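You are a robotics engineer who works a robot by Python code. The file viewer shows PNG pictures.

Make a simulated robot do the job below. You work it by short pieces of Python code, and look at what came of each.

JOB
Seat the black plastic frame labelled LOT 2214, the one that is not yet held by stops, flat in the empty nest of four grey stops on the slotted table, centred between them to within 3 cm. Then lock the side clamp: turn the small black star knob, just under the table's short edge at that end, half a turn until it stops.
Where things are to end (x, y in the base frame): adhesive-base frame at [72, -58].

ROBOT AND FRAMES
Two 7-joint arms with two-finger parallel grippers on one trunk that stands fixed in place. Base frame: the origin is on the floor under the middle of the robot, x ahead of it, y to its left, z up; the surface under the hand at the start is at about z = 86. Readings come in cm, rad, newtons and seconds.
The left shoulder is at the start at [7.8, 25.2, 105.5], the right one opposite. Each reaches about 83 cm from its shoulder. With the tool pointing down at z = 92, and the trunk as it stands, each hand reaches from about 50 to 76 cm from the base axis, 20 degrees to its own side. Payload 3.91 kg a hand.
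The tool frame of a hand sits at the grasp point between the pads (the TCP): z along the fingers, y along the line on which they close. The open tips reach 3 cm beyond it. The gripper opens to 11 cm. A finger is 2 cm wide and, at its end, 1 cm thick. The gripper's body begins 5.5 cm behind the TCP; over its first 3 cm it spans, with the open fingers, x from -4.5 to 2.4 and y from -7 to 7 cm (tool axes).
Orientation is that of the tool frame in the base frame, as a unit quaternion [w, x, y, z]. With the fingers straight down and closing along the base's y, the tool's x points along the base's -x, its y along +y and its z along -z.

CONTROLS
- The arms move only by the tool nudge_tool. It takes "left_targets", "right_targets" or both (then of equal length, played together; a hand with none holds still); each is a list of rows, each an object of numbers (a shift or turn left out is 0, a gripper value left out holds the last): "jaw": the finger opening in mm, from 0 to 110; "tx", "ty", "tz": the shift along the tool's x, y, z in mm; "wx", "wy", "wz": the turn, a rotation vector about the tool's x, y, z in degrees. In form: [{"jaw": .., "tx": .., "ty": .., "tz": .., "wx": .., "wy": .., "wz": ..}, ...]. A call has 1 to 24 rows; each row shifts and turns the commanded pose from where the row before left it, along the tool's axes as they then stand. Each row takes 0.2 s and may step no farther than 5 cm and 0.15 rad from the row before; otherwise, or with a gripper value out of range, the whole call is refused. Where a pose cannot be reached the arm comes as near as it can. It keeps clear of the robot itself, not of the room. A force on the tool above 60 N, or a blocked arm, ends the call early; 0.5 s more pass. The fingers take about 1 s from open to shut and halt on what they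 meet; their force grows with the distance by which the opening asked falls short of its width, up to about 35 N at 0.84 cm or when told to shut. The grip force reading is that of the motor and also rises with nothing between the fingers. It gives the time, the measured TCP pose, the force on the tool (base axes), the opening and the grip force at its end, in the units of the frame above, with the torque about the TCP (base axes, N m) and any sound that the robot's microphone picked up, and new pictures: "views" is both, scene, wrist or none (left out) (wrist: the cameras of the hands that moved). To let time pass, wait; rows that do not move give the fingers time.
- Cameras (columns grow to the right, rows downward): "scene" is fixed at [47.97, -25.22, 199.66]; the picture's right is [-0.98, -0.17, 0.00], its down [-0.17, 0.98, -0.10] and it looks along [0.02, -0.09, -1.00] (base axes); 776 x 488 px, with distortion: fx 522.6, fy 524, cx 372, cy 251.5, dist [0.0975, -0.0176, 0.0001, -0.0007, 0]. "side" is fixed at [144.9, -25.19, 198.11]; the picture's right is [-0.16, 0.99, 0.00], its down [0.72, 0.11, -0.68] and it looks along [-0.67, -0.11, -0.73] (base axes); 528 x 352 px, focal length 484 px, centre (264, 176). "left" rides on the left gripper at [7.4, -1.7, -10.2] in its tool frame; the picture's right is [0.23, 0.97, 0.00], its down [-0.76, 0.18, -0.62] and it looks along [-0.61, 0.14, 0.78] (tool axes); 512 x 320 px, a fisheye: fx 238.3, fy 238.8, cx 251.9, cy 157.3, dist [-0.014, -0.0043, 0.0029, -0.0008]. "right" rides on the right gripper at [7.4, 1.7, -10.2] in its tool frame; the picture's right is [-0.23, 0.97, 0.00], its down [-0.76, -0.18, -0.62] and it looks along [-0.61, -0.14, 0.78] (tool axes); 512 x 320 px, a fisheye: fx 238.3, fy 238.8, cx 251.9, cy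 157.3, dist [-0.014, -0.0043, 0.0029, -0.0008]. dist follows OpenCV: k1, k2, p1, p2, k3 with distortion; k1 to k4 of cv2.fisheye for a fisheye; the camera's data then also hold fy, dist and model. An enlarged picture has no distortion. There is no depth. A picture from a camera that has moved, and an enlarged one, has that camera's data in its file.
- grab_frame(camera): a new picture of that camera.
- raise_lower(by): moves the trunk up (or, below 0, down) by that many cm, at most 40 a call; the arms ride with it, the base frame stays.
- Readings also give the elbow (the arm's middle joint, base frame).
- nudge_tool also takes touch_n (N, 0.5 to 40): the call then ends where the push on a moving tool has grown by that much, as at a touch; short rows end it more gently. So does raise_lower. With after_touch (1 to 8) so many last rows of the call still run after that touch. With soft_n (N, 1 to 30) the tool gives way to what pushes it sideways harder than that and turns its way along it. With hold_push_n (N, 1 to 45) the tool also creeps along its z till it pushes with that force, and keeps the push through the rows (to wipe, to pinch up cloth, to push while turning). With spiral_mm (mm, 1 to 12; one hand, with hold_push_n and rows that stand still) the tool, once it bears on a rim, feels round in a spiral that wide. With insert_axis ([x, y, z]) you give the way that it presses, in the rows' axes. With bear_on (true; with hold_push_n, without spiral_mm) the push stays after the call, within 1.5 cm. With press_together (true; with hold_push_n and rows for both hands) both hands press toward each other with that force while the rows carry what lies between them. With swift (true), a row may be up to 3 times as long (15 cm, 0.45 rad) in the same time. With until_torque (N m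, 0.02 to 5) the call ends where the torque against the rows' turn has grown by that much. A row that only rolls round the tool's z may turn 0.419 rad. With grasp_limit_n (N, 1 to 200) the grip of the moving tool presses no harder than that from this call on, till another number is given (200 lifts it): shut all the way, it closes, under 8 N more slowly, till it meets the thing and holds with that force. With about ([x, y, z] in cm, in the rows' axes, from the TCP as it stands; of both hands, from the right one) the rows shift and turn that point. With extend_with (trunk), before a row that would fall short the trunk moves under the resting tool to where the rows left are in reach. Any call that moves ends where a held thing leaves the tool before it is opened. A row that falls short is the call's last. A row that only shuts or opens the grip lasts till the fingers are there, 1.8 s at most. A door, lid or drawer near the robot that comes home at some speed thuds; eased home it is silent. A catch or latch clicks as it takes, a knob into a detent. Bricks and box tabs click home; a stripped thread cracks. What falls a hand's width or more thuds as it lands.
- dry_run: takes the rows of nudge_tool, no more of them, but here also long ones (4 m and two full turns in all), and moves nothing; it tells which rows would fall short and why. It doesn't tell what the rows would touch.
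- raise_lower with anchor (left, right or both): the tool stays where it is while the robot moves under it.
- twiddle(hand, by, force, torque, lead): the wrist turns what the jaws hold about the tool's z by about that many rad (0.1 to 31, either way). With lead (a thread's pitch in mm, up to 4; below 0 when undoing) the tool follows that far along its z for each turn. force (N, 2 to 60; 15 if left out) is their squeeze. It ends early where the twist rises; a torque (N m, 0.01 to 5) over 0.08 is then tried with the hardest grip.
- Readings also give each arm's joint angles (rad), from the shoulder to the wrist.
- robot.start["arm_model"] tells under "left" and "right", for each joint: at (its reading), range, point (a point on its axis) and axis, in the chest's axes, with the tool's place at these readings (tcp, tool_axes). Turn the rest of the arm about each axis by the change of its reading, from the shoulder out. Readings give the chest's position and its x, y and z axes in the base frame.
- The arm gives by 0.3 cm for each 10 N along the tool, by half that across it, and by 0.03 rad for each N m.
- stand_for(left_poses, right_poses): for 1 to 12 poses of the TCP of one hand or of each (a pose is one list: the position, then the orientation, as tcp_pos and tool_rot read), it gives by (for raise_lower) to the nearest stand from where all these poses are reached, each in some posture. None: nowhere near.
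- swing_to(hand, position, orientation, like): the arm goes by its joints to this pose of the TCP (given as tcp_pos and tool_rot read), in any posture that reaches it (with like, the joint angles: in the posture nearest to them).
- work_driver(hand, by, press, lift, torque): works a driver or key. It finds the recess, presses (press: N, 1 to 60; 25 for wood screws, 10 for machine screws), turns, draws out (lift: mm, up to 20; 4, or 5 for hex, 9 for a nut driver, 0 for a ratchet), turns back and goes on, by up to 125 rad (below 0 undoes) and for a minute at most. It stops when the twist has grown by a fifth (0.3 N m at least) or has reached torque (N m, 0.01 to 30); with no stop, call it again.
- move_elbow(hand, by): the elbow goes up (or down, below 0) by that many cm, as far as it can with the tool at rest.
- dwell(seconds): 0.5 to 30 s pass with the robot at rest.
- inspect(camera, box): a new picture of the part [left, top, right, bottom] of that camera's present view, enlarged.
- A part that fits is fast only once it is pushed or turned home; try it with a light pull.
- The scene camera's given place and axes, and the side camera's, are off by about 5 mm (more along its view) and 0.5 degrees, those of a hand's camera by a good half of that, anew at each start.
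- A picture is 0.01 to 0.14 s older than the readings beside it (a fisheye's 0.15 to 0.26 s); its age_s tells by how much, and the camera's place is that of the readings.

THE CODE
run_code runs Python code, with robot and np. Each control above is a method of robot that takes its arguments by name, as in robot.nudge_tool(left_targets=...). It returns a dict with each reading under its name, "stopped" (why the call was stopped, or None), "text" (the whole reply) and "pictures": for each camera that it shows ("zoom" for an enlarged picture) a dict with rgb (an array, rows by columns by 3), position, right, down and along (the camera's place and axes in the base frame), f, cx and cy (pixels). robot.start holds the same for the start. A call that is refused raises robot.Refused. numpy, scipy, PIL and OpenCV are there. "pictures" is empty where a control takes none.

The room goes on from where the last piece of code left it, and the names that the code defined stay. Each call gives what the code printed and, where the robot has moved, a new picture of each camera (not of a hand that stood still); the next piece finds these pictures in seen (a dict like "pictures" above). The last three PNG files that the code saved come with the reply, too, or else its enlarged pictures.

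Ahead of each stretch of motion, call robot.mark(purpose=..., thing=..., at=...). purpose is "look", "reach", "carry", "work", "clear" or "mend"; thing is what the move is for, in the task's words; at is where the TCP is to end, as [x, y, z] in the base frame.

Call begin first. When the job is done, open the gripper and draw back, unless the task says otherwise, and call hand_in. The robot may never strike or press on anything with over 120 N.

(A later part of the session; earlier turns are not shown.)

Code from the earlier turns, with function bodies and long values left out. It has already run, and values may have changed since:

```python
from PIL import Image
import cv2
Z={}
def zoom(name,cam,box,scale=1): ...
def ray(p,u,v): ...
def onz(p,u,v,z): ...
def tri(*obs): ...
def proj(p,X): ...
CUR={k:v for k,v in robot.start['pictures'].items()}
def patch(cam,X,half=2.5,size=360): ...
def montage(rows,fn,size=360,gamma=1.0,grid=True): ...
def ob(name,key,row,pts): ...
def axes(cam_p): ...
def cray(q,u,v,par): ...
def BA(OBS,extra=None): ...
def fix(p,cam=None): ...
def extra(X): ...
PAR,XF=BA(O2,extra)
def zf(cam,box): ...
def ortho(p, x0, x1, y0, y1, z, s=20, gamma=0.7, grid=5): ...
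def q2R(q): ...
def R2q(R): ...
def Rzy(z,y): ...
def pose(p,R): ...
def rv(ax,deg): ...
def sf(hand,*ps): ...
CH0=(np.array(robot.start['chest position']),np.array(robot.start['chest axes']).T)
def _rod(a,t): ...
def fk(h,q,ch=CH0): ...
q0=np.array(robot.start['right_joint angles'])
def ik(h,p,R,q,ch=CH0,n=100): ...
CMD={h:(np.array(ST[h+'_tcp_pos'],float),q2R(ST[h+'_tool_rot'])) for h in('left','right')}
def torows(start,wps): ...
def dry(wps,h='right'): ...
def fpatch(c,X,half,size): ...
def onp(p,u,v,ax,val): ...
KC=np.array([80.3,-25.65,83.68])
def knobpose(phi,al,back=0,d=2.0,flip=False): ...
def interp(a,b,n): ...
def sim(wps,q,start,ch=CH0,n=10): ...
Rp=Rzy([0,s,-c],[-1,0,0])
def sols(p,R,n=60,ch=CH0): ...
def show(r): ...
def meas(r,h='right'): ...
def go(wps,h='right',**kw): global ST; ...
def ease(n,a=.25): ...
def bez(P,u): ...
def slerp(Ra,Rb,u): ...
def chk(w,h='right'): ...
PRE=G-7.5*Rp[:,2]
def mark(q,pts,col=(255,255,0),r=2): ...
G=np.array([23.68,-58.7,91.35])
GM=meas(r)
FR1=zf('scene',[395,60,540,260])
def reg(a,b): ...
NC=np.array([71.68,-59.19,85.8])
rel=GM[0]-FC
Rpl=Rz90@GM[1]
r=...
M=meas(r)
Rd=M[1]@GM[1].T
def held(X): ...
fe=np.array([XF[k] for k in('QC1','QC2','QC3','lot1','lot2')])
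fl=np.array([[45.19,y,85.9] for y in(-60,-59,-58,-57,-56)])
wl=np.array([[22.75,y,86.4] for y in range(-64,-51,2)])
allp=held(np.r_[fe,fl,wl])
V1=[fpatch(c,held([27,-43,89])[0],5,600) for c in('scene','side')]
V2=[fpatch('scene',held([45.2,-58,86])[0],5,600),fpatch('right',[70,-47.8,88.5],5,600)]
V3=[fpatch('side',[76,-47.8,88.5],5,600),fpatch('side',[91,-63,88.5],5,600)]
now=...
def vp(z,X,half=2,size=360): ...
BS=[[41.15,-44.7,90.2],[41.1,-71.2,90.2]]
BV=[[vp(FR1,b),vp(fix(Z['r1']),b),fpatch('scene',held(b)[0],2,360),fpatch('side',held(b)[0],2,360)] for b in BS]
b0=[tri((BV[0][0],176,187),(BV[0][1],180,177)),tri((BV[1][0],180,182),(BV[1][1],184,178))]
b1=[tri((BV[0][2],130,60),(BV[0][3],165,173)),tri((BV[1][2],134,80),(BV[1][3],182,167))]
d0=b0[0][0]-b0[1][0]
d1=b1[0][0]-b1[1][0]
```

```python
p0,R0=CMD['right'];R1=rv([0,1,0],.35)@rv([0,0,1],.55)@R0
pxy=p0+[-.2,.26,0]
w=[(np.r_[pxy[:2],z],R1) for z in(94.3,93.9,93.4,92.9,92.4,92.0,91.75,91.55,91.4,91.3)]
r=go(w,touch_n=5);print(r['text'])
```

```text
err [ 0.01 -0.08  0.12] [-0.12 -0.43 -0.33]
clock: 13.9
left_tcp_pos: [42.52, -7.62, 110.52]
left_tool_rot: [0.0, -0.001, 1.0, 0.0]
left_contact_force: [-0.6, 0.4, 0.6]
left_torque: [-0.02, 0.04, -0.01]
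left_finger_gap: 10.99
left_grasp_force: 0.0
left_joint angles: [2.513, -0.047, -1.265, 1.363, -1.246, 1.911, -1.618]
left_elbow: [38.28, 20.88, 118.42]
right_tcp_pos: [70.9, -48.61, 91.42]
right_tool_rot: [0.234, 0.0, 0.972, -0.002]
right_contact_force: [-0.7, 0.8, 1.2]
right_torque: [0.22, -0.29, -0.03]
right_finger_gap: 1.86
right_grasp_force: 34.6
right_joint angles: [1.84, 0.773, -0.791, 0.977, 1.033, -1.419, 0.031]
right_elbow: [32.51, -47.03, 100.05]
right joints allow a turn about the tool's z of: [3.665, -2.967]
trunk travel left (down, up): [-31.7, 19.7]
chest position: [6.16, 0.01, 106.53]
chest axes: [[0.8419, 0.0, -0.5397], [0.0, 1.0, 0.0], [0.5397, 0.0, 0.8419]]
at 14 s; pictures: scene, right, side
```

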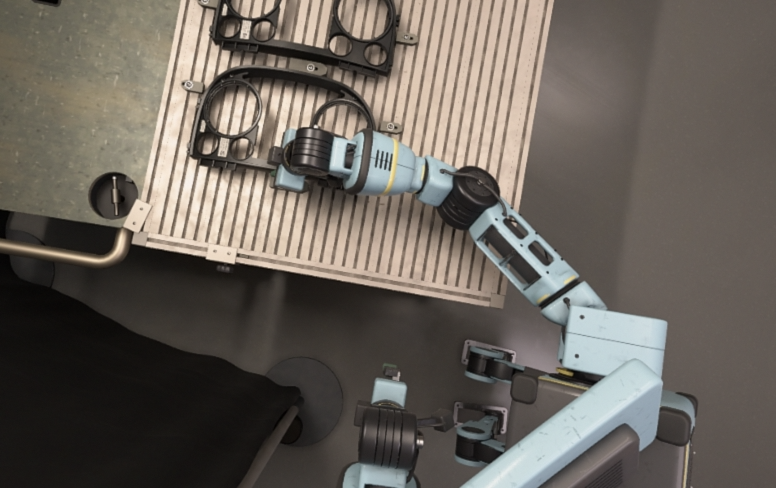

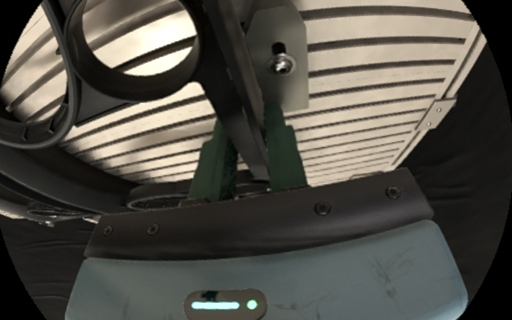

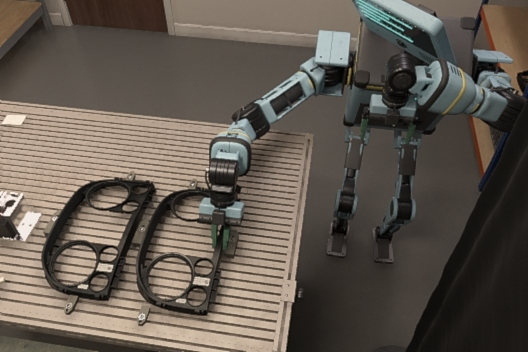

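```python
CUR.update(seen);M=meas(r);Rd=M[1]@GM[1].T
BV=[[fpatch(c,held(b)[0]+([0.3,-1.1,0] if c=='scene' else [0,0,0]),2,360) for b in BS+[XF['lot1'],XF['QC1']]] for c in('scene','side')]
montage(BV,'w.png',360,gamma=.5,grid=False)
qn=np.array(r['right_joint angles'])
for ph in(60,15,-30):
    print(ph)
    last=None
    for q,e in sols(*knobpose(ph,65,d=1.7),n=40): print(q,e)
```

```text
60
[ 1.85 -0.13 -0.01  0.42  2.59  1.28 -1.28] [ 40.32 -20.82  98.85]
[ 1.85 -0.11 -0.11  0.42 -0.45 -1.29  1.88] [ 40.37 -21.2   98.87]
[ 1.86 -0.08 -0.26  0.42  2.83  1.3  -1.23] [ 40.46 -21.77  98.96]
[ 1.86 -0.06 -0.35  0.42 -0.23 -1.3   1.93] [ 40.5  -22.07  99.05]
[ 1.89 -0.01 -0.65  0.42  0.05 -1.31  2.  ] [ 40.68 -23.06  99.57]
[ 1.9  -0.27  0.73  0.42  1.91  1.15 -1.39] [ 40.08 -18.33  99.89]
[ 1.9  -0.27  0.74  0.42 -1.25 -1.15  1.75] [ 40.09 -18.31  99.94]
[ 1.91 -0.28  0.79  0.42 -1.29 -1.14  1.75] [ 40.08 -18.19 100.06]
[ 1.93  0.03 -0.92  0.42 -2.83  1.3  -1.08] [ 40.84 -23.81 100.28]
[ 1.93  0.03 -0.92  0.42 -2.83  1.3  -1.08] [ 40.84 -23.81 100.28]
[ 1.93  0.03 -0.92  0.42 -2.83  1.3  -1.08] [ 40.84 -23.81 100.28]
[ 1.94 -0.3   0.98  0.42 -1.48 -1.1   1.74] [ 40.07 -17.75 100.63]
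[ 2.02 -0.33  1.41  0.42 -1.88 -1.01  1.75] [ 40.13 -17.23 102.06]
[ 2.03  0.07 -1.45  0.42  0.8  -1.24  2.16] [ 41.1  -24.54 102.09]
[ 2.03  0.07 -1.47  0.42 -2.32  1.24 -0.98] [ 41.1  -24.56 102.17]
[ 2.11  0.06 -1.87  0.42  1.19 -1.16  2.21] [ 41.21 -24.4  103.63]
[ 2.14  0.05 -2.02  0.42  1.34 -1.13  2.23] [ 41.23 -24.19 104.17]
[ 2.15  0.05 -2.07  0.42 -1.76  1.12 -0.91] [ 41.23 -24.13 104.32]
15
[ 1.31 -0.27  0.18  1.12 -1.05 -0.64  2.17] [ 31.71 -16.73  83.62]
[ 1.32 -0.31  0.24  1.12 -1.08 -0.6   2.14] [ 31.67 -15.79  83.97]
[ 1.37  0.12 -0.51  1.12 -0.65 -0.97  2.57] [ 33.6  -27.75  84.29]
[ 1.38  0.13 -0.54  1.12  2.51  0.97 -0.56] [ 33.69 -28.06  84.45]
[ 1.34 -0.37  0.36  1.12  2.    0.54 -1.06] [ 31.67 -14.1   84.79]
[ 1.34 -0.37  0.36  1.12 -1.14 -0.54  2.08] [ 31.67 -14.1   84.79]
[ 1.34 -0.37  0.36  1.12 -1.14 -0.54  2.08] [ 31.67 -14.1   84.79]
[ 1.6   0.33 -1.08  1.12 -0.31 -1.12  2.9 ] [ 36.22 -33.54  89.88]
[ 1.6   0.33 -1.09  1.12  2.83  1.12 -0.24] [ 36.26 -33.6   89.99]
[ 1.66  0.36 -1.21  1.12 -0.24 -1.14  2.97] [ 36.81 -34.23  91.42]
[ 1.66  0.36 -1.21  1.12 -0.24 -1.14  2.97] [ 36.81 -34.23  91.42]
[ 1.66  0.36 -1.21  1.12 -0.24 -1.14  2.97] [ 36.81 -34.23  91.42]
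[ 1.96  0.37 -1.81  1.12  0.1  -1.16 -2.97] [ 39.26 -34.67  99.09]
[ 1.96  0.37 -1.81  1.12  0.1  -1.16 -2.97] [ 39.26 -34.67  99.09]
[ 2.04  0.35 -1.96  1.12  0.18 -1.15 -2.89] [ 39.75 -34.09 100.93]
[ 2.14  0.3  -2.18  1.12 -2.83  1.12  0.38] [ 40.37 -32.67 103.65]
-30
at 14 s; pictures: w.png
```

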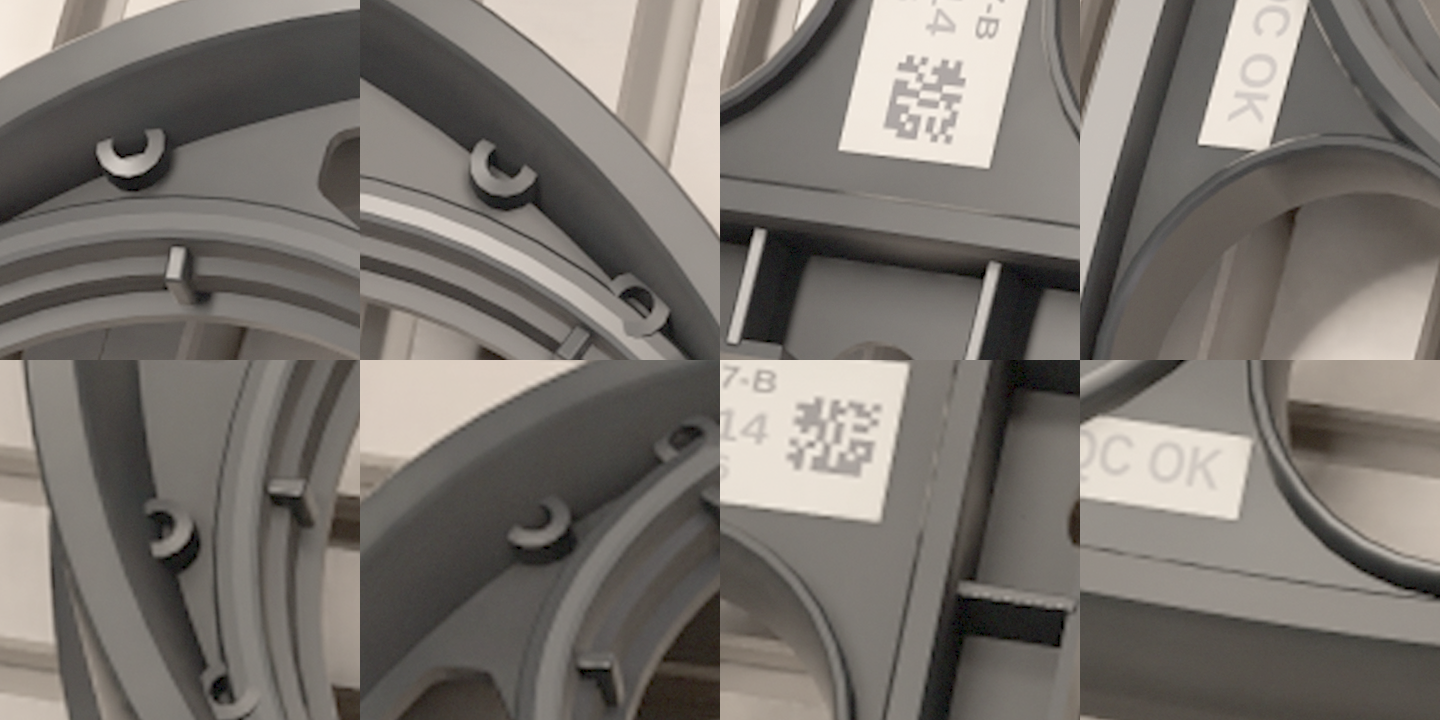

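```python
print('boss',tri((BV[0][0],130,144),(BV[1][0],162,171)),tri((BV[0][1],143,165),(BV[1][1],176,162)))
print('lot1',tri((BV[0][2],118,151),(BV[1][2],161,162)),XF['lot1'][2],'QC1',tri((BV[0][3],118,145),(BV[1][3],159,161)),XF['QC1'][2])
Q=np.array([q0,[1.717,2.046,-1.101,1.59,2.208,-1.826,-1.901],[1.735,2.093,-1.306,1.782,2.197,-1.587,-1.887],[1.714,2.08,-1.07,1.737,2.257,-1.773,-1.789],[1.915,0.759,-0.799,0.941,1.033,-1.466,0.023],qn])
def nullv(q):
    t,Rt,P,A=fk('right',q);J=np.r_[np.cross(A,t-P).T/30,A.T];n=np.linalg.svd(J)[2][-1];return n*np.sign(n[2])
for a,b in zip(Q[:-1],Q[1:]):
    n=nullv((a+b)/2);print(n,round(n@(b-a),4),round(np.linalg.norm(b-a),3))
q=Q[3];pL=G+[.5,.5,7.5];c0=pL-rel
for u in ease(60,.3):
    ur=min(1,u/.97);q=ik('right',bez([c0,c0+[10,7,3],NC+[-5,2,13],NC+[0,0,3.2]],u)+rv([0,0,1],-90*ur)@rel,slerp(Rp,Rpl,ur),q)[0]
print('carry min-norm',q,Q[4])
q=q0;ps,Rs=meas(robot.start)
for u in ease(48): q=ik('right',bez([ps,PRE-7*Rp[:,2],PRE],u),slerp(Rs,Rp,u),q)[0]
print('reach min-norm',q,Q[1])
Lp,LR=meas(r,'left');Lc=Lp+LR@[7.4,-1.7,-10.2]
HV=[fpatch('scene',Lc+[4,0,0],9,700),fpatch('side',Lp+[0,0,10],14,700)]
montage([[mark(q,[Lc,Lp+LR@[9,-1.7,-10.2],Lp+LR@[10,-1.7,-10.2]]) for q in HV]],'w.png',700,gamma=.6,grid=False)
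```

```text
boss (array([ 84.98, -66.45,  89.96]), [0.02, 0.02]) (array([ 58.29, -66.35,  89.93]), [0.01, 0.01])
lot1 (array([ 84.77, -48.93,  89.62]), [0.0, 0.0]) 89.57543436605802 QC1 (array([ 89.83, -53.73,  88.42]), [0.0, 0.0]) 88.37944347430286
[ 0.51 -0.48  0.08 -0.   -0.38 -0.46  0.38] -0.3426 2.634
[-0.78  0.14  0.3   0.    0.32  0.35 -0.26] 0.0073 0.373
[-0.77  0.15  0.3   0.    0.3   0.35 -0.27] 0.012 0.326
[-0.61 -0.07  0.76 -0.   -0.15 -0.12  0.01] 0.3322 2.714
[-0.27 -0.19  0.73 -0.   -0.52 -0.25 -0.15] 0.0103 0.097
carry min-norm [ 1.92  0.76 -0.8   0.94  1.04 -1.47  0.02] [ 1.92  0.76 -0.8   0.94  1.03 -1.47  0.02]
reach min-norm [ 1.87  2.01 -1.16  1.59  2.15 -1.89 -1.85] [ 1.72  2.05 -1.1   1.59  2.21 -1.83 -1.9 ]
at 14 s; pictures: w.png
```

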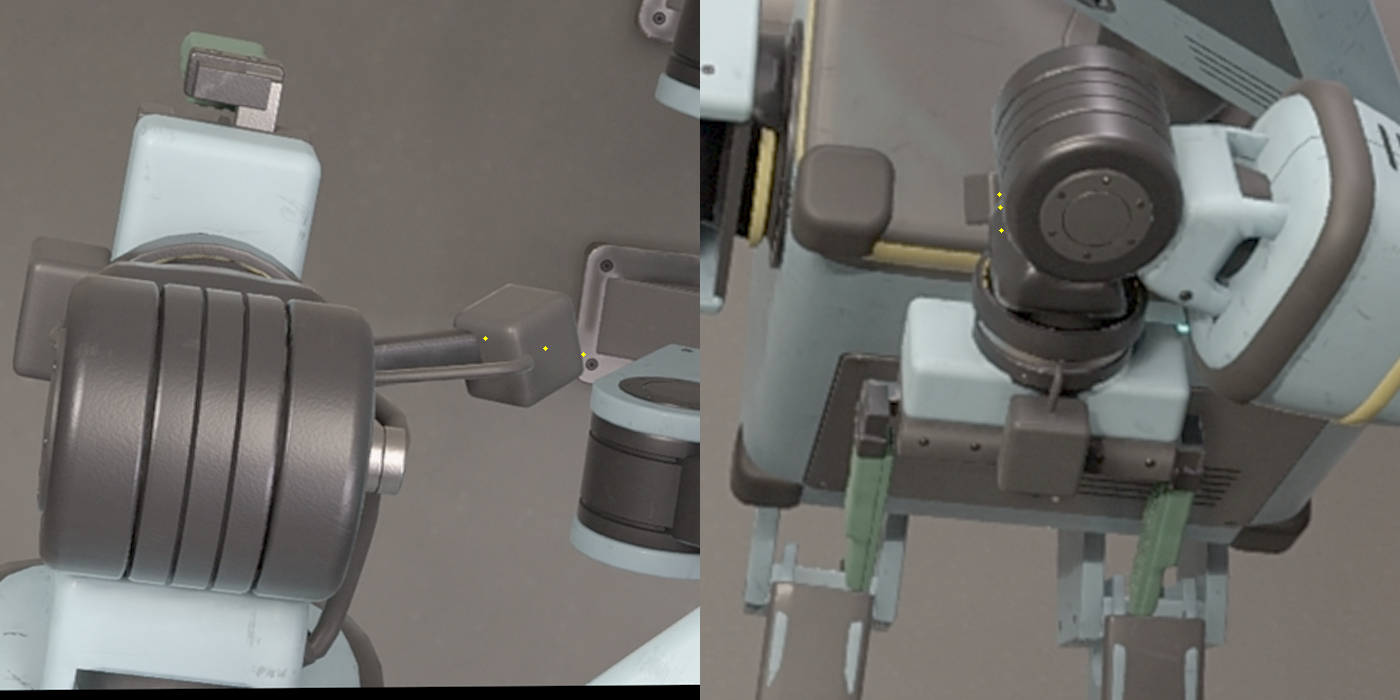

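```python
def kp(phi,al,back=0,d=1.7,out=.45):
    a=np.radians(al);R=rv([0,1,0],phi)@Rzy([np.sin(a),-np.cos(a),0],[0,0,-1])
    return KC+[0,out,0]-R[:,2]*(d+back),R
def dbox(P,lo,hi):
    D=np.maximum(np.array(lo)-P,P-np.array(hi));return np.linalg.norm(np.maximum(D,0),axis=-1)+np.minimum(D.max(-1),0)
def clear(q,ch=CH0,dz=0,jaw=5.5):
    t,R,P,A=fk('right',q,ch);S,E,W=P[1],P[3],P[5];ua=A[2]*np.sign(A[2]@(E-S));fa=A[4]*np.sign(A[4]@(W-E))
    B=[(S+ua*s,4.5) for s in(5,10,15,20,25)]+[(E,7.3)]+[(W-fa*s,rr) for s,rr in((0,5.5),(9,7),(13,6.5),(17,5.5),(22,4.5))]
    C=np.array([b[0] for b in B]);rr=np.array([b[1] for b in B])
    tb=lambda C:dbox(C,[19,-200,0],[99.5,-27.5,85.8])
    arm=(tb(C)-rr);lf=(dbox(C,[39,-15,107.5+dz],[47,0,133+dz])-rr).min()
    cam=tb(t+R@[8.1,1.9,-11.1])-1.7
    Hd=np.array([[x,y,z] for x in(-2.4,2.4) for y in(-7,0,7) for z in(-5.5,-11)]+[[x,y,3] for x in(-1,1) for y in(-jaw/2-1,-jaw/2,jaw/2,jaw/2+1)])@R.T+t
    return np.array([arm.min(),lf,cam,tb(Hd).min(),dbox(Hd,[52,-71,80],[91.5,-44.8,91.3]).min()])
def chest(drop):
    R=rv([0,1,0],drop*.8)@CH0[1];S=np.array([7.85+.27*drop,0,105.44-drop*1.02]);return S-R@[2,0,0],R
for drop,top,bot in((0,52,-18),(8,60,-38)):
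  ch=chest(drop)
  for name,qs in(('down',[1.6,-.3,.4,.9,-.9,-1.2,-1.3]),('left',[1.7,-.35,.8,.9,-1.2,-1.1,-1.3]),('up',[2.2,.1,-2.1,.9,1.2,-1.3,-.7])):
    print(drop,name)
    q=ik('right',*kp(top,55,7),qs,ch)[0];print('pre',q,fk('right',q,ch)[2][3],clear(q,ch,-drop))
    for b in np.linspace(7,0,8): q=ik('right',*kp(top,55,b),q,ch)[0]
    for i,ph in enumerate(np.linspace(top,bot,41)):
        q,e1,e2=ik('right',*kp(ph,55),q,ch)
        if i%8==0: print(round(ph),q,fk('right',q,ch)[2][3],clear(q,ch,-drop),round(e1,2))
```

```text
0 down
pre [ 1.66 -0.37  0.19  0.86 -1.06 -1.38 -1.31] [ 36.85 -13.66  93.51] [ 8.55  6.2  13.21  4.75 22.05]
52 [ 1.79 -0.24  0.22  0.46 -1.04 -1.19 -1.12] [ 39.33 -17.9   96.94] [ 7.4   3.65  7.44  0.73 18.03] 0.0
38 [ 1.57 -0.27  0.16  0.8  -1.08 -1.07 -1.06] [ 36.47 -16.65  90.45] [ 4.5  10.01  4.74  0.73 18.03] 0.0
24 [ 1.44 -0.26  0.09  0.92 -1.17 -0.92 -0.84] [ 34.37 -16.87  86.89] [ 3.38 13.85  2.08  0.73 18.03] 0.0
10 [ 1.36 -0.21 -0.01  0.92 -1.36 -0.81 -0.46] [ 33.16 -18.11  84.8 ] [ 2.09 16.34  1.31  0.73 18.03] 0.0
-4 [ 1.36 -0.14 -0.17  0.81 -1.6  -0.83  0.04] [ 33.29 -19.96  84.42] [ 0.24 16.99  1.31  0.73 18.03] 0.0
-18 [ 1.47 -0.11 -0.34  0.48 -1.82 -1.    0.6 ] [ 35.44 -20.45  87.19] [-0.11 14.03  1.31  0.73 18.03] 0.0
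0 left
pre [ 1.66 -0.37  0.19  0.86 -1.06 -1.38 -1.31] [ 36.85 -13.66  93.51] [ 8.55  6.2  13.21  4.75 22.05]
52 [ 1.79 -0.24  0.22  0.46 -1.04 -1.19 -1.12] [ 39.33 -17.9   96.94] [ 7.4   3.65  7.44  0.73 18.03] 0.0
38 [ 1.57 -0.27  0.16  0.8  -1.08 -1.07 -1.06] [ 36.47 -16.65  90.45] [ 4.5  10.01  4.74  0.73 18.03] 0.0
24 [ 1.44 -0.26  0.09  0.92 -1.17 -0.92 -0.84] [ 34.37 -16.87  86.89] [ 3.38 13.85  2.08  0.73 18.03] 0.0
10 [ 1.36 -0.21 -0.01  0.92 -1.36 -0.81 -0.46] [ 33.16 -18.11  84.8 ] [ 2.09 16.34  1.31  0.73 18.03] 0.0
-4 [ 1.36 -0.14 -0.17  0.81 -1.6  -0.83  0.04] [ 33.29 -19.96  84.42] [ 0.24 16.99  1.31  0.73 18.03] 0.0
-18 [ 1.47 -0.11 -0.34  0.48 -1.82 -1.    0.6 ] [ 35.44 -20.45  87.19] [-0.11 14.03  1.31  0.73 18.03] 0.0
0 up
pre [ 2.29  0.09 -2.1   0.86  1.14 -1.35 -0.45] [ 41.1  -25.58 108.75] [15.33  2.38 13.21  4.75 22.05]
52 [ 2.12  0.   -2.1   0.46  1.14 -1.17 -0.64] [ 41.1  -22.69 103.21] [10.21  1.51  7.44  0.73 18.03] 0.0
38 [ 2.18  0.11 -2.21  0.8   0.92 -1.14 -0.18] [ 41.24 -26.54 104.97] [ 8.37  4.52  4.74  0.73 18.03] 0.0
24 [ 2.18  0.13 -2.29  0.92  0.68 -1.16  0.19] [ 41.18 -27.39 104.62] [ 6.31  5.42  2.08  0.73 18.03] 0.0
10 [ 2.13  0.12 -2.35  0.92  0.47 -1.24  0.49] [ 41.12 -26.91 102.85] [ 4.4   5.48  1.31  0.73 18.03] 0.0
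-4 [ 2.04  0.06 -2.4   0.81  0.3  -1.31  0.74] [ 40.78 -25.33  99.76] [ 3.09  5.61  1.31  0.73 18.03] 0.0
-18 [ 1.88 -0.04 -2.45  0.48  0.18 -1.32  0.93] [ 39.26 -21.93  94.5 ] [ 3.03  7.43  1.31  0.73 18.03] 0.0
8 down
pre [ 1.97 -0.37  0.23  0.79 -1.03 -1.6  -1.47] [ 40.84 -13.75  91.38] [ 6.18  0.82 14.86  4.78 22.05]
60 [ 1.99 -0.27  0.26  0.6  -1.   -1.45 -1.38] [ 41.91 -16.99  91.67] [ 4.74  0.78  8.77  0.73 18.03] 0.0
40 [ 1.71 -0.33  0.18  1.03 -1.03 -1.26 -1.32] [ 38.68 -15.01  83.46] [ 3.75  7.27  5.23  0.73 18.03] 0.0
21 [ 1.53 -0.32  0.1   1.2  -1.1  -1.   -1.06] [ 35.75 -15.14  78.49] [ 2.75  9.72  1.65  0.73 18.03] 0.0
1 [ 1.42 -0.25 -0.01  1.2  -1.34 -0.8  -0.57] [ 33.92 -16.96  75.44] [ 1.55 13.43  1.31  0.73 18.03] 0.0
-18 [ 1.42 -0.13 -0.19  1.03 -1.7  -0.85  0.14] [ 34.35 -20.38  74.9 ] [-0.25 17.61  1.31  0.73 18.03] 0.0
-38 [ 1.58 -0.09 -0.39  0.6  -1.96 -1.15  0.81] [ 37.64 -21.22  78.91] [-1.02 14.25  1.31  0.73 18.03] 0.0
8 left
pre [ 1.97 -0.37  0.23  0.79 -1.03 -1.6  -1.47] [ 40.85 -13.75  91.38] [ 6.18  0.82 14.86  4.77 22.04]
60 [ 1.99 -0.27  0.26  0.6  -1.   -1.45 -1.38] [ 41.91 -16.99  91.67] [ 4.74  0.78  8.77  0.73 18.03] 0.0
40 [ 1.71 -0.33  0.18  1.03 -1.03 -1.26 -1.32] [ 38.68 -15.01  83.46] [ 3.75  7.27  5.23  0.73 18.03] 0.0
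21 [ 1.53 -0.32  0.1   1.2  -1.1  -1.   -1.06] [ 35.75 -15.14  78.49] [ 2.75  9.72  1.65  0.73 18.03] 0.0
1 [ 1.42 -0.25 -0.01  1.2  -1.34 -0.8  -0.57] [ 33.92 -16.96  75.44] [ 1.55 13.43  1.31  0.73 18.03] 0.0
-18 [ 1.42 -0.13 -0.19  1.03 -1.7  -0.85  0.14] [ 34.35 -20.38  74.9 ] [-0.25 17.61  1.31  0.73 18.03] 0.0
-38 [ 1.58 -0.09 -0.39  0.6  -1.96 -1.15  0.81] [ 37.64 -21.22  78.91] [-1.02 14.25  1.31  0.73 18.03] 0.0
8 up
pre [ 2.52  0.08 -2.01  0.79  1.27 -1.51 -0.71] [ 42.56 -25.25 104.85] [ 9.09  2.95 14.86  4.78 22.05]
60 [ 2.4   0.07 -2.03  0.6   1.24 -1.38 -0.8 ] [ 43.24 -24.72 100.82] [ 7.97  2.42  8.77  0.73 18.03] 0.0
40 [ 2.47  0.22 -2.13  1.03  0.97 -1.29 -0.26] [ 42.63 -29.87 102.82] [ 7.58  5.9   5.23  0.73 18.03] 0.0
21 [ 2.46  0.25 -2.22  1.2   0.65 -1.31  0.2 ] [ 42.53 -31.11 102.21] [ 4.62  5.42  1.65  0.73 18.03] 0.0
1 [ 2.39  0.22 -2.29  1.2   0.36 -1.43  0.57] [ 42.93 -30.39  99.69] [ 1.77  6.86  1.31  0.73 18.03] 0.0
-18 [ 2.26  0.15 -2.35  1.03  0.14 -1.56  0.86] [ 43.26 -28.08  95.54] [ 0.33  6.37  1.31  0.73 18.03] 0.0
-38 [ 2.07  0.01 -2.39  0.6  -0.01 -1.6   1.11] [ 42.31 -23.34  88.93] [-2.09  6.16  1.31  0.73 18.03] 0.0
at 14 s; pictures: none, as the robot has not moved
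```

```python
p0,R0=CMD['right']
UP=p0-8*R0[:,2]+[0,.5,1]
q=qn
for p,R in interp((p0,R0),(UP,R0),10): q=ik('right',p,R,q)[0]
qu=q;print(UP,qu)
for q3 in(-1.6,-1.8,-2.0):
    qp=ik('right',*kp(50,55,6),[2.15,.12,q3,.88,-q3-.96,-1.35,-.5])[0];print('pre',qp,fk('right',qp)[2][3],clear(qp))
    if q3==-1.8:
        QP=qp
        for u in np.linspace(0,1,11): q=qu+(qp-qu)*u;print('   ',fk('right',q)[0],clear(q))
    q=qp
    for b in np.linspace(6,0,8): q=ik('right',*kp(50,55,b),q)[0]
    for i,ph in enumerate(np.linspace(50,-16,41)):
        q,e1,e2=ik('right',*kp(ph,55),q)
        if i%10==0: print(round(ph),q,fk('right',q)[2][3],clear(q),round(e1,2))
```

```text
[ 67.31 -48.04  99.45] [ 1.93  0.85 -0.76  1.16  1.08 -1.62  0.11]
pre [ 2.09  0.16 -1.64  0.87  0.68 -1.49 -0.54] [ 41.12 -27.58 103.39] [10.29  4.79 11.94  4.18 21.48]
50 [ 2.02  0.07 -1.65  0.54  0.68 -1.27 -0.65] [ 40.99 -24.53 101.18] [ 8.36  4.13  7.08  0.73 18.03] 0.0
34 [ 2.    0.21 -1.73  0.85  0.44 -1.27 -0.24] [ 40.62 -29.12 100.19] [ 5.66  8.6   3.84  0.73 18.03] 0.0
17 [ 1.95  0.24 -1.8   0.93  0.18 -1.29  0.11] [ 40.18 -30.15  98.56] [ 2.82 10.29  1.35  0.73 18.03] 0.0
0 [ 1.89  0.2  -1.87  0.86 -0.07 -1.32  0.43] [ 39.78 -28.89  96.29] [ 0.91 10.55  1.31  0.73 18.03] 0.0
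-16 [ 1.79  0.06 -1.93  0.56 -0.28 -1.33  0.75] [ 38.91 -24.46  93.13] [ 0.64  9.9   1.31  0.73 18.03] 0.0
pre [ 2.16  0.15 -1.82  0.87  0.84 -1.43 -0.49] [ 41.2  -27.27 105.32] [12.22  4.06 11.94  4.18 21.48]
    [ 67.31 -48.04  99.45] [ 9.44 26.11 18.24 10.51  5.02]
    [ 69.04 -44.59  97.12] [ 9.43 24.22 16.33  7.85  2.93]
    [ 70.46 -41.23  95.01] [ 9.5  21.21 14.63  5.43  1.16]
    [ 71.6  -38.01  93.13] [ 9.65 18.31 13.15  3.29  2.57]
    [ 72.53 -34.98  91.52] [ 9.87 15.57 11.91  1.46  5.58]
    [ 73.29 -32.15  90.18] [10.15 13.09 10.93 -0.02  8.46]
    [ 73.94 -29.54  89.15] [10.49 10.95 10.22 -1.13 11.22]
    [ 74.53 -27.13  88.44] [10.88  8.89  9.8  -0.31 13.87]
    [ 75.09 -24.9   88.09] [11.3   7.05  9.81  1.27 16.44]
    [ 75.66 -22.8   88.1 ] [11.75  5.6  10.56  2.74 18.96]
    [ 76.25 -20.78  88.51] [12.22  4.06 11.94  4.18 21.48]
50 [ 2.07  0.06 -1.83  0.54  0.84 -1.23 -0.61] [ 41.1  -24.36 102.16] [ 9.23  3.47  7.08  0.73 18.03] 0.0
34 [ 2.07  0.19 -1.92  0.85  0.59 -1.23 -0.17] [ 40.92 -28.64 102.07] [ 6.51  7.38  3.84  0.73 18.03] 0.0
17 [ 2.03  0.21 -1.99  0.93  0.32 -1.26  0.2 ] [ 40.65 -29.45 100.63] [ 3.88  8.7   1.35  0.73 18.03] 0.0
0 [ 1.96  0.17 -2.06  0.86  0.08 -1.32  0.51] [ 40.32 -28.13  98.1 ] [ 1.73  8.85  1.31  0.73 18.03] 0.0
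-16 [ 1.84  0.04 -2.11  0.56 -0.11 -1.34  0.81] [ 39.26 -23.97  94.09] [ 1.71  8.83  1.31  0.73 18.03] 0.0
pre [ 2.23  0.12 -2.    0.87  1.   -1.37 -0.44] [ 41.19 -26.62 107.18] [13.79  3.3  11.94  4.18 21.48]
50 [ 2.11  0.05 -2.    0.54  1.   -1.2  -0.58] [ 41.17 -24.02 103.11] [ 9.65  2.73  7.08  0.73 18.03] 0.0
34 [ 2.14  0.16 -2.11  0.85  0.74 -1.18 -0.1 ] [ 41.13 -27.79 103.87] [ 7.21  5.99  3.84  0.73 18.03] 0.0
17 [ 2.11  0.17 -2.19  0.93  0.47 -1.23  0.29] [ 41.   -28.32 102.62] [ 4.72  6.88  1.35  0.73 18.03] 0.0
0 [ 2.03  0.12 -2.25  0.86  0.24 -1.31  0.6 ] [ 40.74 -26.98  99.82] [ 2.74  6.93  1.31  0.73 18.03] 0.0
-16 [ 1.88  0.01 -2.3   0.56  0.07 -1.34  0.87] [ 39.54 -23.27  94.99] [ 2.59  7.7   1.31  0.73 18.03] 0.0
at 14 s; pictures: none, as the robot has not moved
```

```python
q=qn;pe,Re=kp(50,55,6)
for u in np.linspace(0,1,61)[1:]:
    q=ik('right',bez([p0,p0-16*R0[:,2],pe-14*Re[:,2],pe],u),slerp(R0,Re,np.clip((u-.2)/.7,0,1)),q)[0]
print('pure rows',q)
UP=p0-9*R0[:,2]+[0,1.5,1.5]
q=qn
for p,R in interp((p0,R0),(UP,R0),10): q=ik('right',p,R,q)[0]
qu=q
for V,ph in(([74,-21,94],42),([74,-22,96],42),([75,-21,95],35)):
    Rv=kp(ph,55)[1];qv=ik('right',np.array(V,float),Rv,[2.3,.15,-2.05,.88,1.,-1.35,-.4])[0];print(V,ph,qv,fk('right',qv)[2][3])
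    print(' swing',np.min([clear(qu+(qv-qu)*u) for u in np.linspace(0,1,21)],0))
    q=qv;cs=[]
    for p,R in interp((V,Rv),kp(50,55,3),10)+interp(kp(50,55,3),kp(50,55),5): q=ik('right',p,R,q)[0];cs.append(clear(q))
    print(' in',q,np.min(cs,0))
```

```text
pure rows [ 2.03  0.16 -1.51  0.87  0.57 -1.52 -0.59]
[74, -21, 94] 42 [ 2.38  0.23 -2.05  1.17  0.96 -1.43 -0.23] [ 40.24 -30.19 111.97]
 swing [ 9.87  1.71 14.2   4.22  4.84]
 in [ 2.12  0.04 -2.05  0.54  1.04 -1.18 -0.57] [ 9.77  2.    7.08  0.73 18.03]
[74, -22, 96] 42 [ 2.42  0.26 -2.05  1.19  0.97 -1.43 -0.26] [ 39.85 -31.08 113.06]
 swing [ 9.87  2.11 15.6   5.4   5.27]
 in [ 2.12  0.04 -2.05  0.54  1.04 -1.18 -0.57] [ 9.77  2.35  7.08  0.73 18.03]
[75, -21, 95] 35 [ 2.39  0.23 -2.08  1.18  0.87 -1.4  -0.12] [ 40.22 -30.11 112.14]
 swing [ 9.87  1.59 13.84  4.46  4.88]
 in [ 2.12  0.04 -2.05  0.54  1.05 -1.18 -0.57] [ 9.78  1.88  7.08  0.73 18.03]
at 14 s; pictures: none, as the robot has not moved
```

```python
V=np.array([74,-22,96.]);Rv=kp(42,55)[1];qv=ik('right',V,Rv,[2.3,.15,-2.05,.88,1.,-1.35,-.4])[0]
w=[(p0,R0,36)]+[(bez([p0,p0-6*R0[:,2],UP],u),R0,36+22*u) for u in ease(5,.35)]
if chk(w):
    robot.mark(purpose='clear',thing='black plastic frame LOT 2214',at=[float(v) for v in UP])
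    r=go(w);show(r)
    if not r['stopped']:
        robot.mark(purpose='reach',thing='small black star knob',at=[float(v) for v in kp(50,55)[0]])
        r=robot.swing_to(hand='right',position=[float(v) for v in V],orientation=R2q(Rv),like=[float(v) for v in qv]);print(r['text']);ST=r
        CMD['right']=meas(r) if r['stopped'] else (V,Rv)
```

```text
6 rows; max step 31.864605778725505 0.0
every row is in reach
err [-0.07 -0.11 -0.05] [-0.01 -0.18  0.17]
clock 15.8
stopped None
right_tcp_pos [66.79, -47.15, 100.79]
right_tool_rot [0.232, -0.004, 0.973, 0.0]
right_contact_force [-0.5, 0.5, 0.5]
right_torque [-0.01, 0.04, 0.0]
right_finger_gap 5.66
right_grasp_force 0.0
right_joint angles [1.948, 0.86, -0.782, 1.194, 1.096, -1.639, 0.141]
right_elbow [31.21, -48.86, 103.25]
chest position [6.17, 0.01, 106.5]
clock: 18.7
left_tcp_pos: [42.53, -7.62, 110.49]
left_tool_rot: [0.0, -0.001, 1.0, 0.0]
left_contact_force: [0.4, -0.5, -0.8]
left_torque: [0.0, -0.02, 0.02]
left_finger_gap: 10.99
left_grasp_force: 0.1
left_joint angles: [2.513, -0.044, -1.272, 1.365, -1.241, 1.904, -1.618]
left_elbow: [38.33, 20.92, 118.46]
right_tcp_pos: [73.92, -22.1, 95.95]
right_tool_rot: [0.082, -0.53, 0.702, -0.468]
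right_contact_force: [-0.1, -0.2, 0.1]
right_torque: [-0.02, 0.02, 0.02]
right_finger_gap: 5.66
right_grasp_force: 0.1
right_joint angles: [2.372, 0.278, -1.97, 1.194, 0.908, -1.463, -0.283]
right_elbow: [39.62, -31.72, 112.07]
trunk travel left (down, up): [-31.7, 19.7]
chest position: [6.04, 0.13, 106.8]
chest axes: [[0.8425, 0.0001, -0.5387], [-0.0001, 1.0, 0.0001], [0.5387, 0.0, 0.8425]]
at 19 s; pictures: scene, right, side
```

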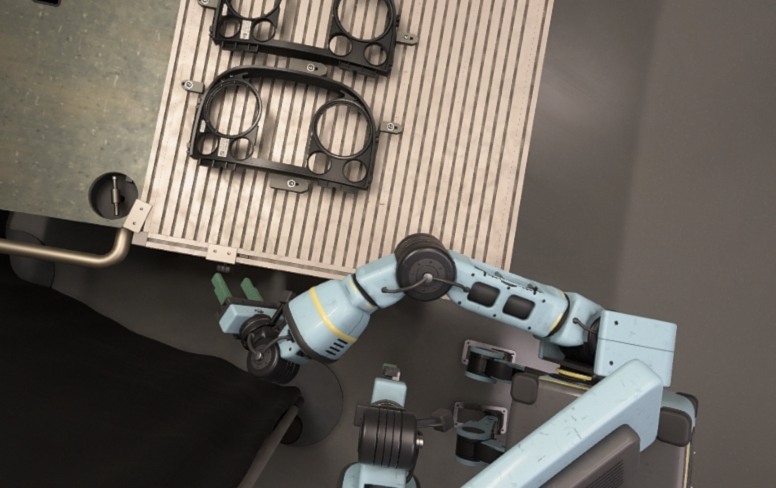

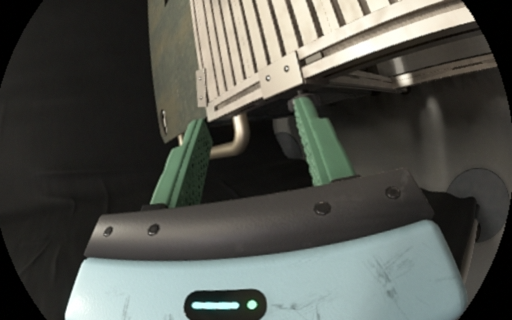

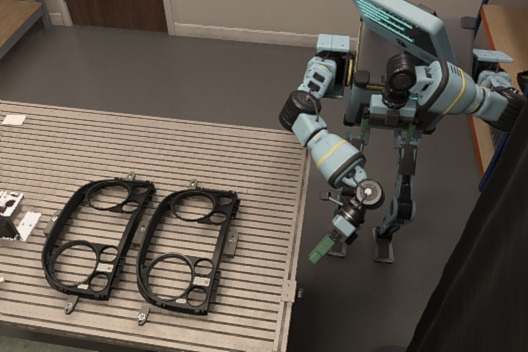

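```python
CUR.update(seen)
SEAT=zf('scene',[170,20,410,205]);Image.fromarray(SEAT['rgb']).resize((1164,730),Image.LANCZOS).save('o1.png')
ring=[KC+[1.85*np.cos(a),0,1.85*np.sin(a)] for a in np.linspace(0,6.283,16,endpoint=False)]+[XF['sw1'],XF['sw2'],KC+[0,.62,0]]
M=meas(r);tipc=[M[0]+M[1]@[x,y,3] for x in(-1,1) for y in(-2.89,2.89)]
KV=[fpatch('right',KC,6,640),fpatch('side',KC+[-2,0,4],10,640),fpatch('scene',KC+[-2,0,4],10,640),fpatch('left',KC,8,640)]
montage([[mark(q,ring+tipc) for q in KV[:2]],[mark(q,ring+tipc) for q in KV[2:3]]],'w.png',640,gamma=.55,grid=False)
```

```text
at 19 s; pictures: o1.png, w.png
```

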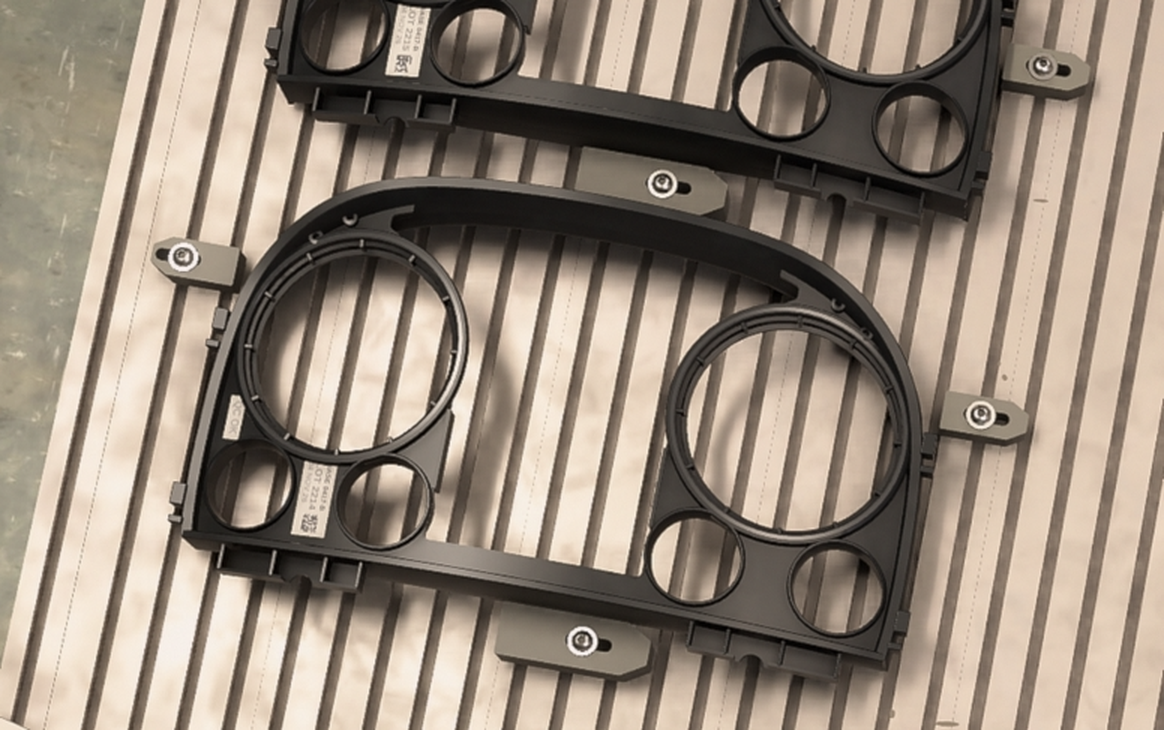

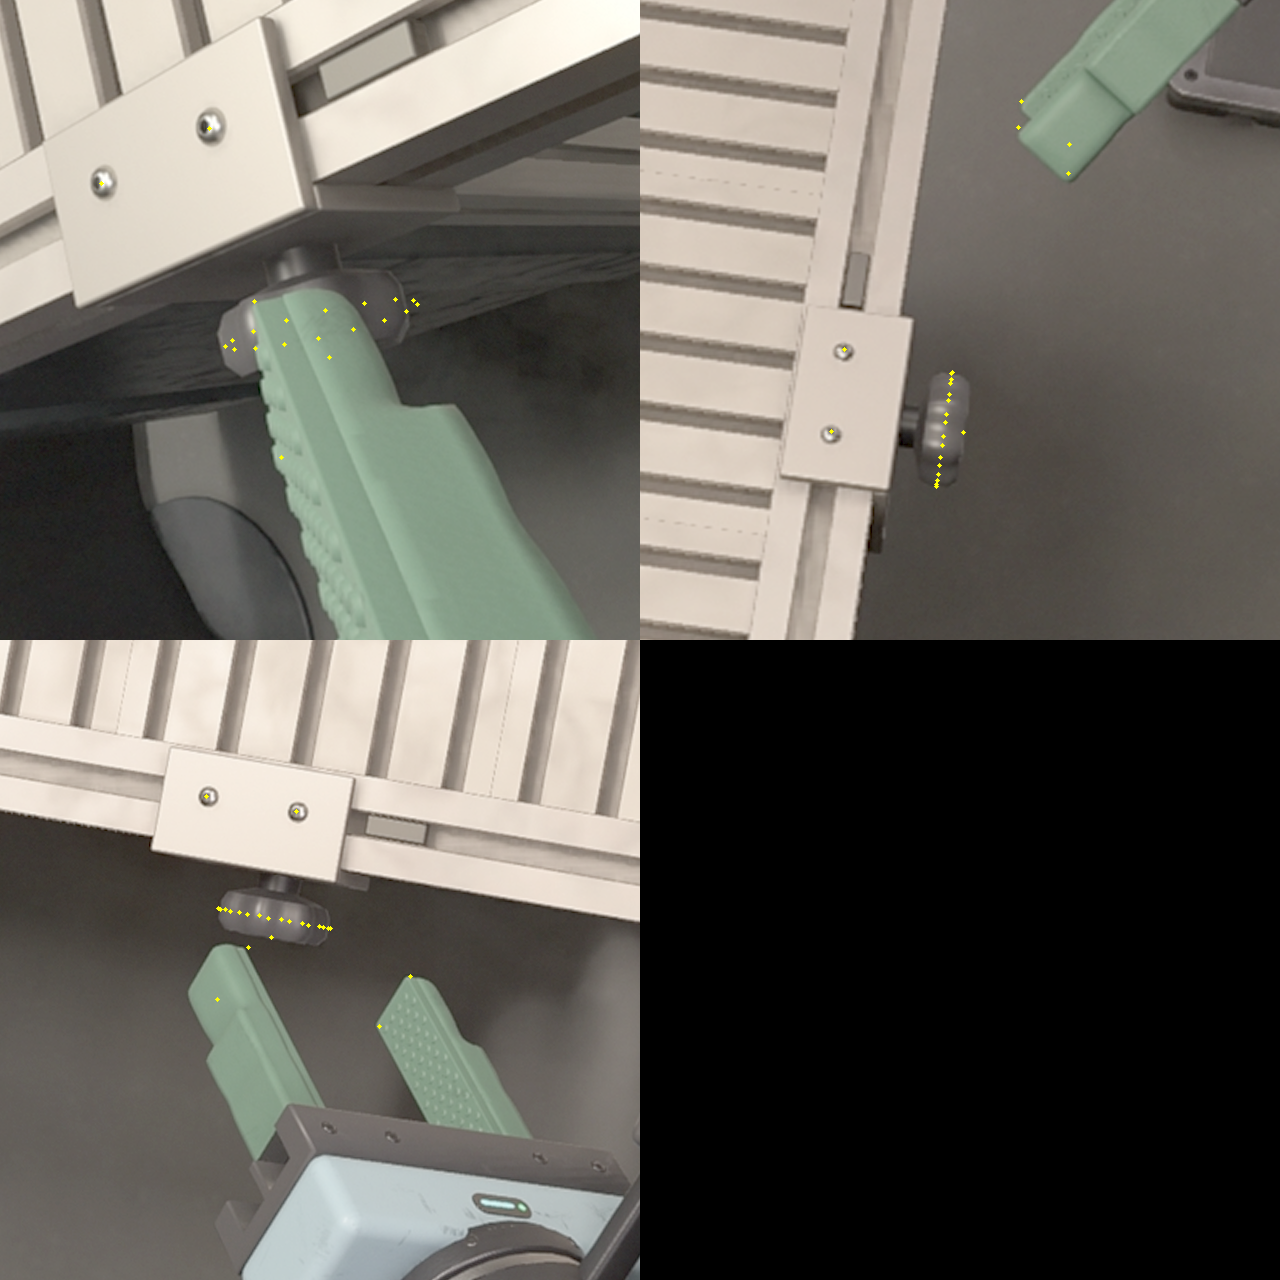

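```python
KC=np.array([80.32,-25.65,83.72])
p0,R0=CMD['right'];pe,Re=kp(51,55)
w=[(bez([p0,pe-7*Re[:,2],pe-4*Re[:,2],pe],u),slerp(R0,Re,min(1,u/.6)),56.6) for u in ease(9,.4)]
w=[(a,b) for a,b,_ in w]
print(dry(w+[kp(ph,55) for ph in np.linspace(46,-16,12)]))
if chk(w):
    r=go(w);show(r);CUR.update(seen);M=meas(r);print('knob in tool',M[1].T@(KC-M[0]))
    KV=[fpatch(c,KC,5,480) for c in('right','side','scene')];montage([KV],'w.png',480,gamma=.55,grid=False)
```

```text
every row is in reach
9 rows; max step 24.507860261001927 2.7551020408163285
every row is in reach
err [ 0.08 -0.07 -0.05] [ 0.28 -0.04 -0.08]
clock 21.0
stopped None
right_tcp_pos [79.52, -24.29, 84.75]
right_tool_rot [0.026, -0.564, 0.708, -0.424]
right_contact_force [0.3, -0.3, -0.3]
right_torque [0.01, 0.01, 0.0]
right_finger_gap 5.66
right_grasp_force 0.0
right_joint angles [2.077, 0.024, -1.925, 0.468, 0.956, -1.197, -0.641]
right_elbow [40.85, -23.13, 102.64]
chest position [6.04, 0.14, 106.8]
knob in tool [0.37 0.02 1.85]
at 21 s; pictures: scene, right, side, w.png
```

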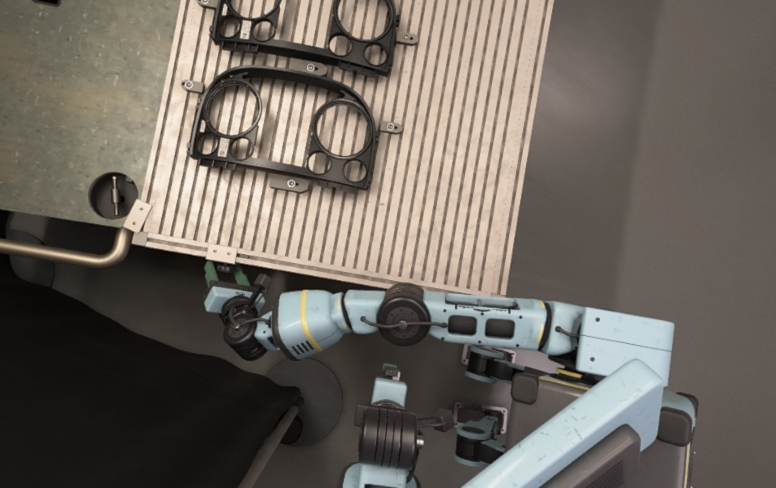

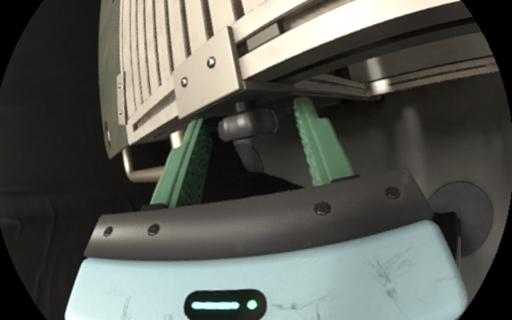

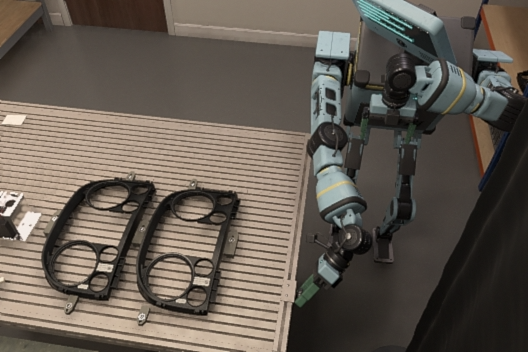

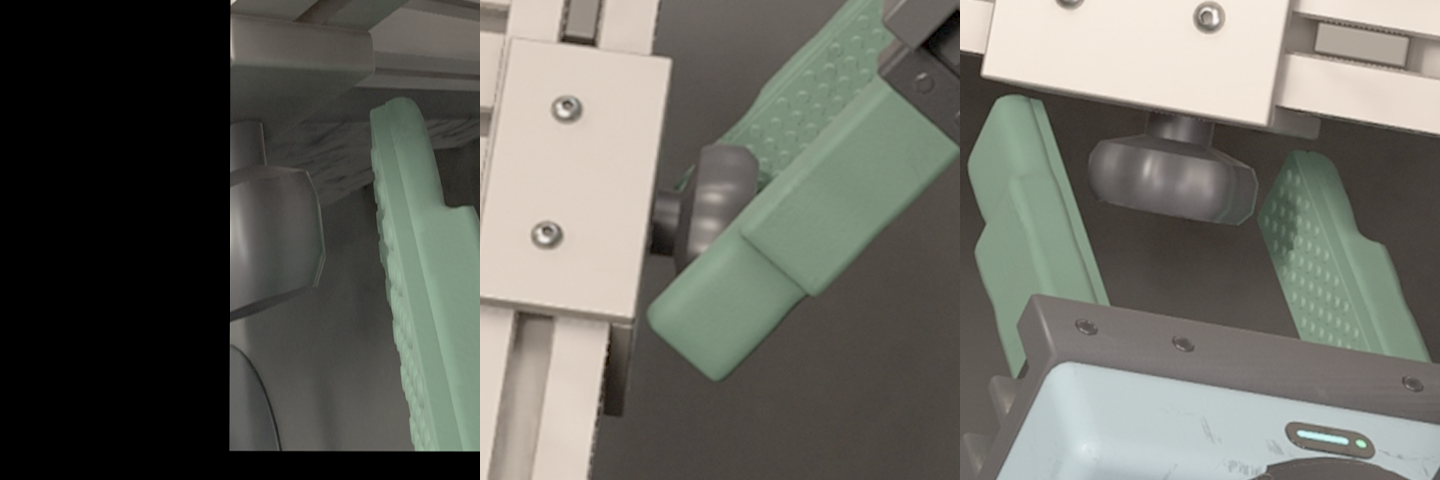

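```python
CUR.update(seen)
KN0=[fpatch(c,KC,4,480) for c in('right','side','scene')]
robot.mark(purpose='work',thing='small black star knob',at=[float(v) for v in kp(-15,55)[0]])
r=go([(pe,Re,0)]);show(r)
if np.linalg.norm(r['right_contact_force'])<12 and not r['stopped']:
    phs=[50,48.5,46.5,44,40.5,36,31,25.5,20,14.5,9,3.5,-2,-7,-11,-13.5,-15]
    r=go([kp(ph,55) for ph in phs],until_torque=0.45);print(r['text'])
```

```text
err [ 0.12 -0.08 -0.  ] [ 0.14 -0.06  0.07]
clock 21.5
stopped None
right_tcp_pos [79.56, -24.3, 84.8]
right_tool_rot [0.026, -0.565, 0.707, -0.425]
right_contact_force [1.1, 0.2, 0.2]
right_torque [-0.01, 0.0, 0.0]
right_finger_gap 3.49
right_grasp_force 34.9
right_joint angles [2.077, 0.024, -1.925, 0.468, 0.956, -1.196, -0.642]
right_elbow [40.85, -23.13, 102.64]
chest position [6.05, 0.14, 106.8]
err [ 0.58 -0.08  1.44] [ 0.15 65.7   0.03]
clock: 22.4
left_tcp_pos: [42.56, -7.59, 110.5]
left_tool_rot: [0.0, -0.001, 1.0, 0.0]
left_contact_force: [0.5, 0.3, 0.2]
left_torque: [0.0, 0.01, 0.01]
left_finger_gap: 10.99
left_grasp_force: 0.1
left_joint angles: [2.515, -0.044, -1.272, 1.365, -1.241, 1.904, -1.618]
left_elbow: [38.33, 20.92, 118.46]
right_tcp_pos: [79.55, -24.3, 84.8]
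right_tool_rot: [0.027, -0.563, 0.707, -0.426]
right_contact_force: [2.4, 0.7, 1.8]
right_torque: [0.14, -0.02, 0.03]
right_finger_gap: 3.49
right_grasp_force: 35.4
right_joint angles: [2.079, 0.03, -1.923, 0.48, 0.949, -1.199, -0.635]
right_elbow: [41.03, -23.59, 102.78]
right joints allow a turn about the tool's z of: [3.665, -2.269]
trunk travel left (down, up): [-31.9, 19.5]
chest position: [6.07, 0.16, 106.8]
chest axes: [[0.8423, -0.0002, -0.539], [0.0, 1.0, -0.0002], [0.539, 0.0002, 0.8423]]
stopped in row 3 (right hand): the torque grew by the amount asked; the commanded pose is now the measured one
at 22 s; pictures: scene, right, side, 228_zoom.png, 229_zoom.png, 230_zoom.png
```

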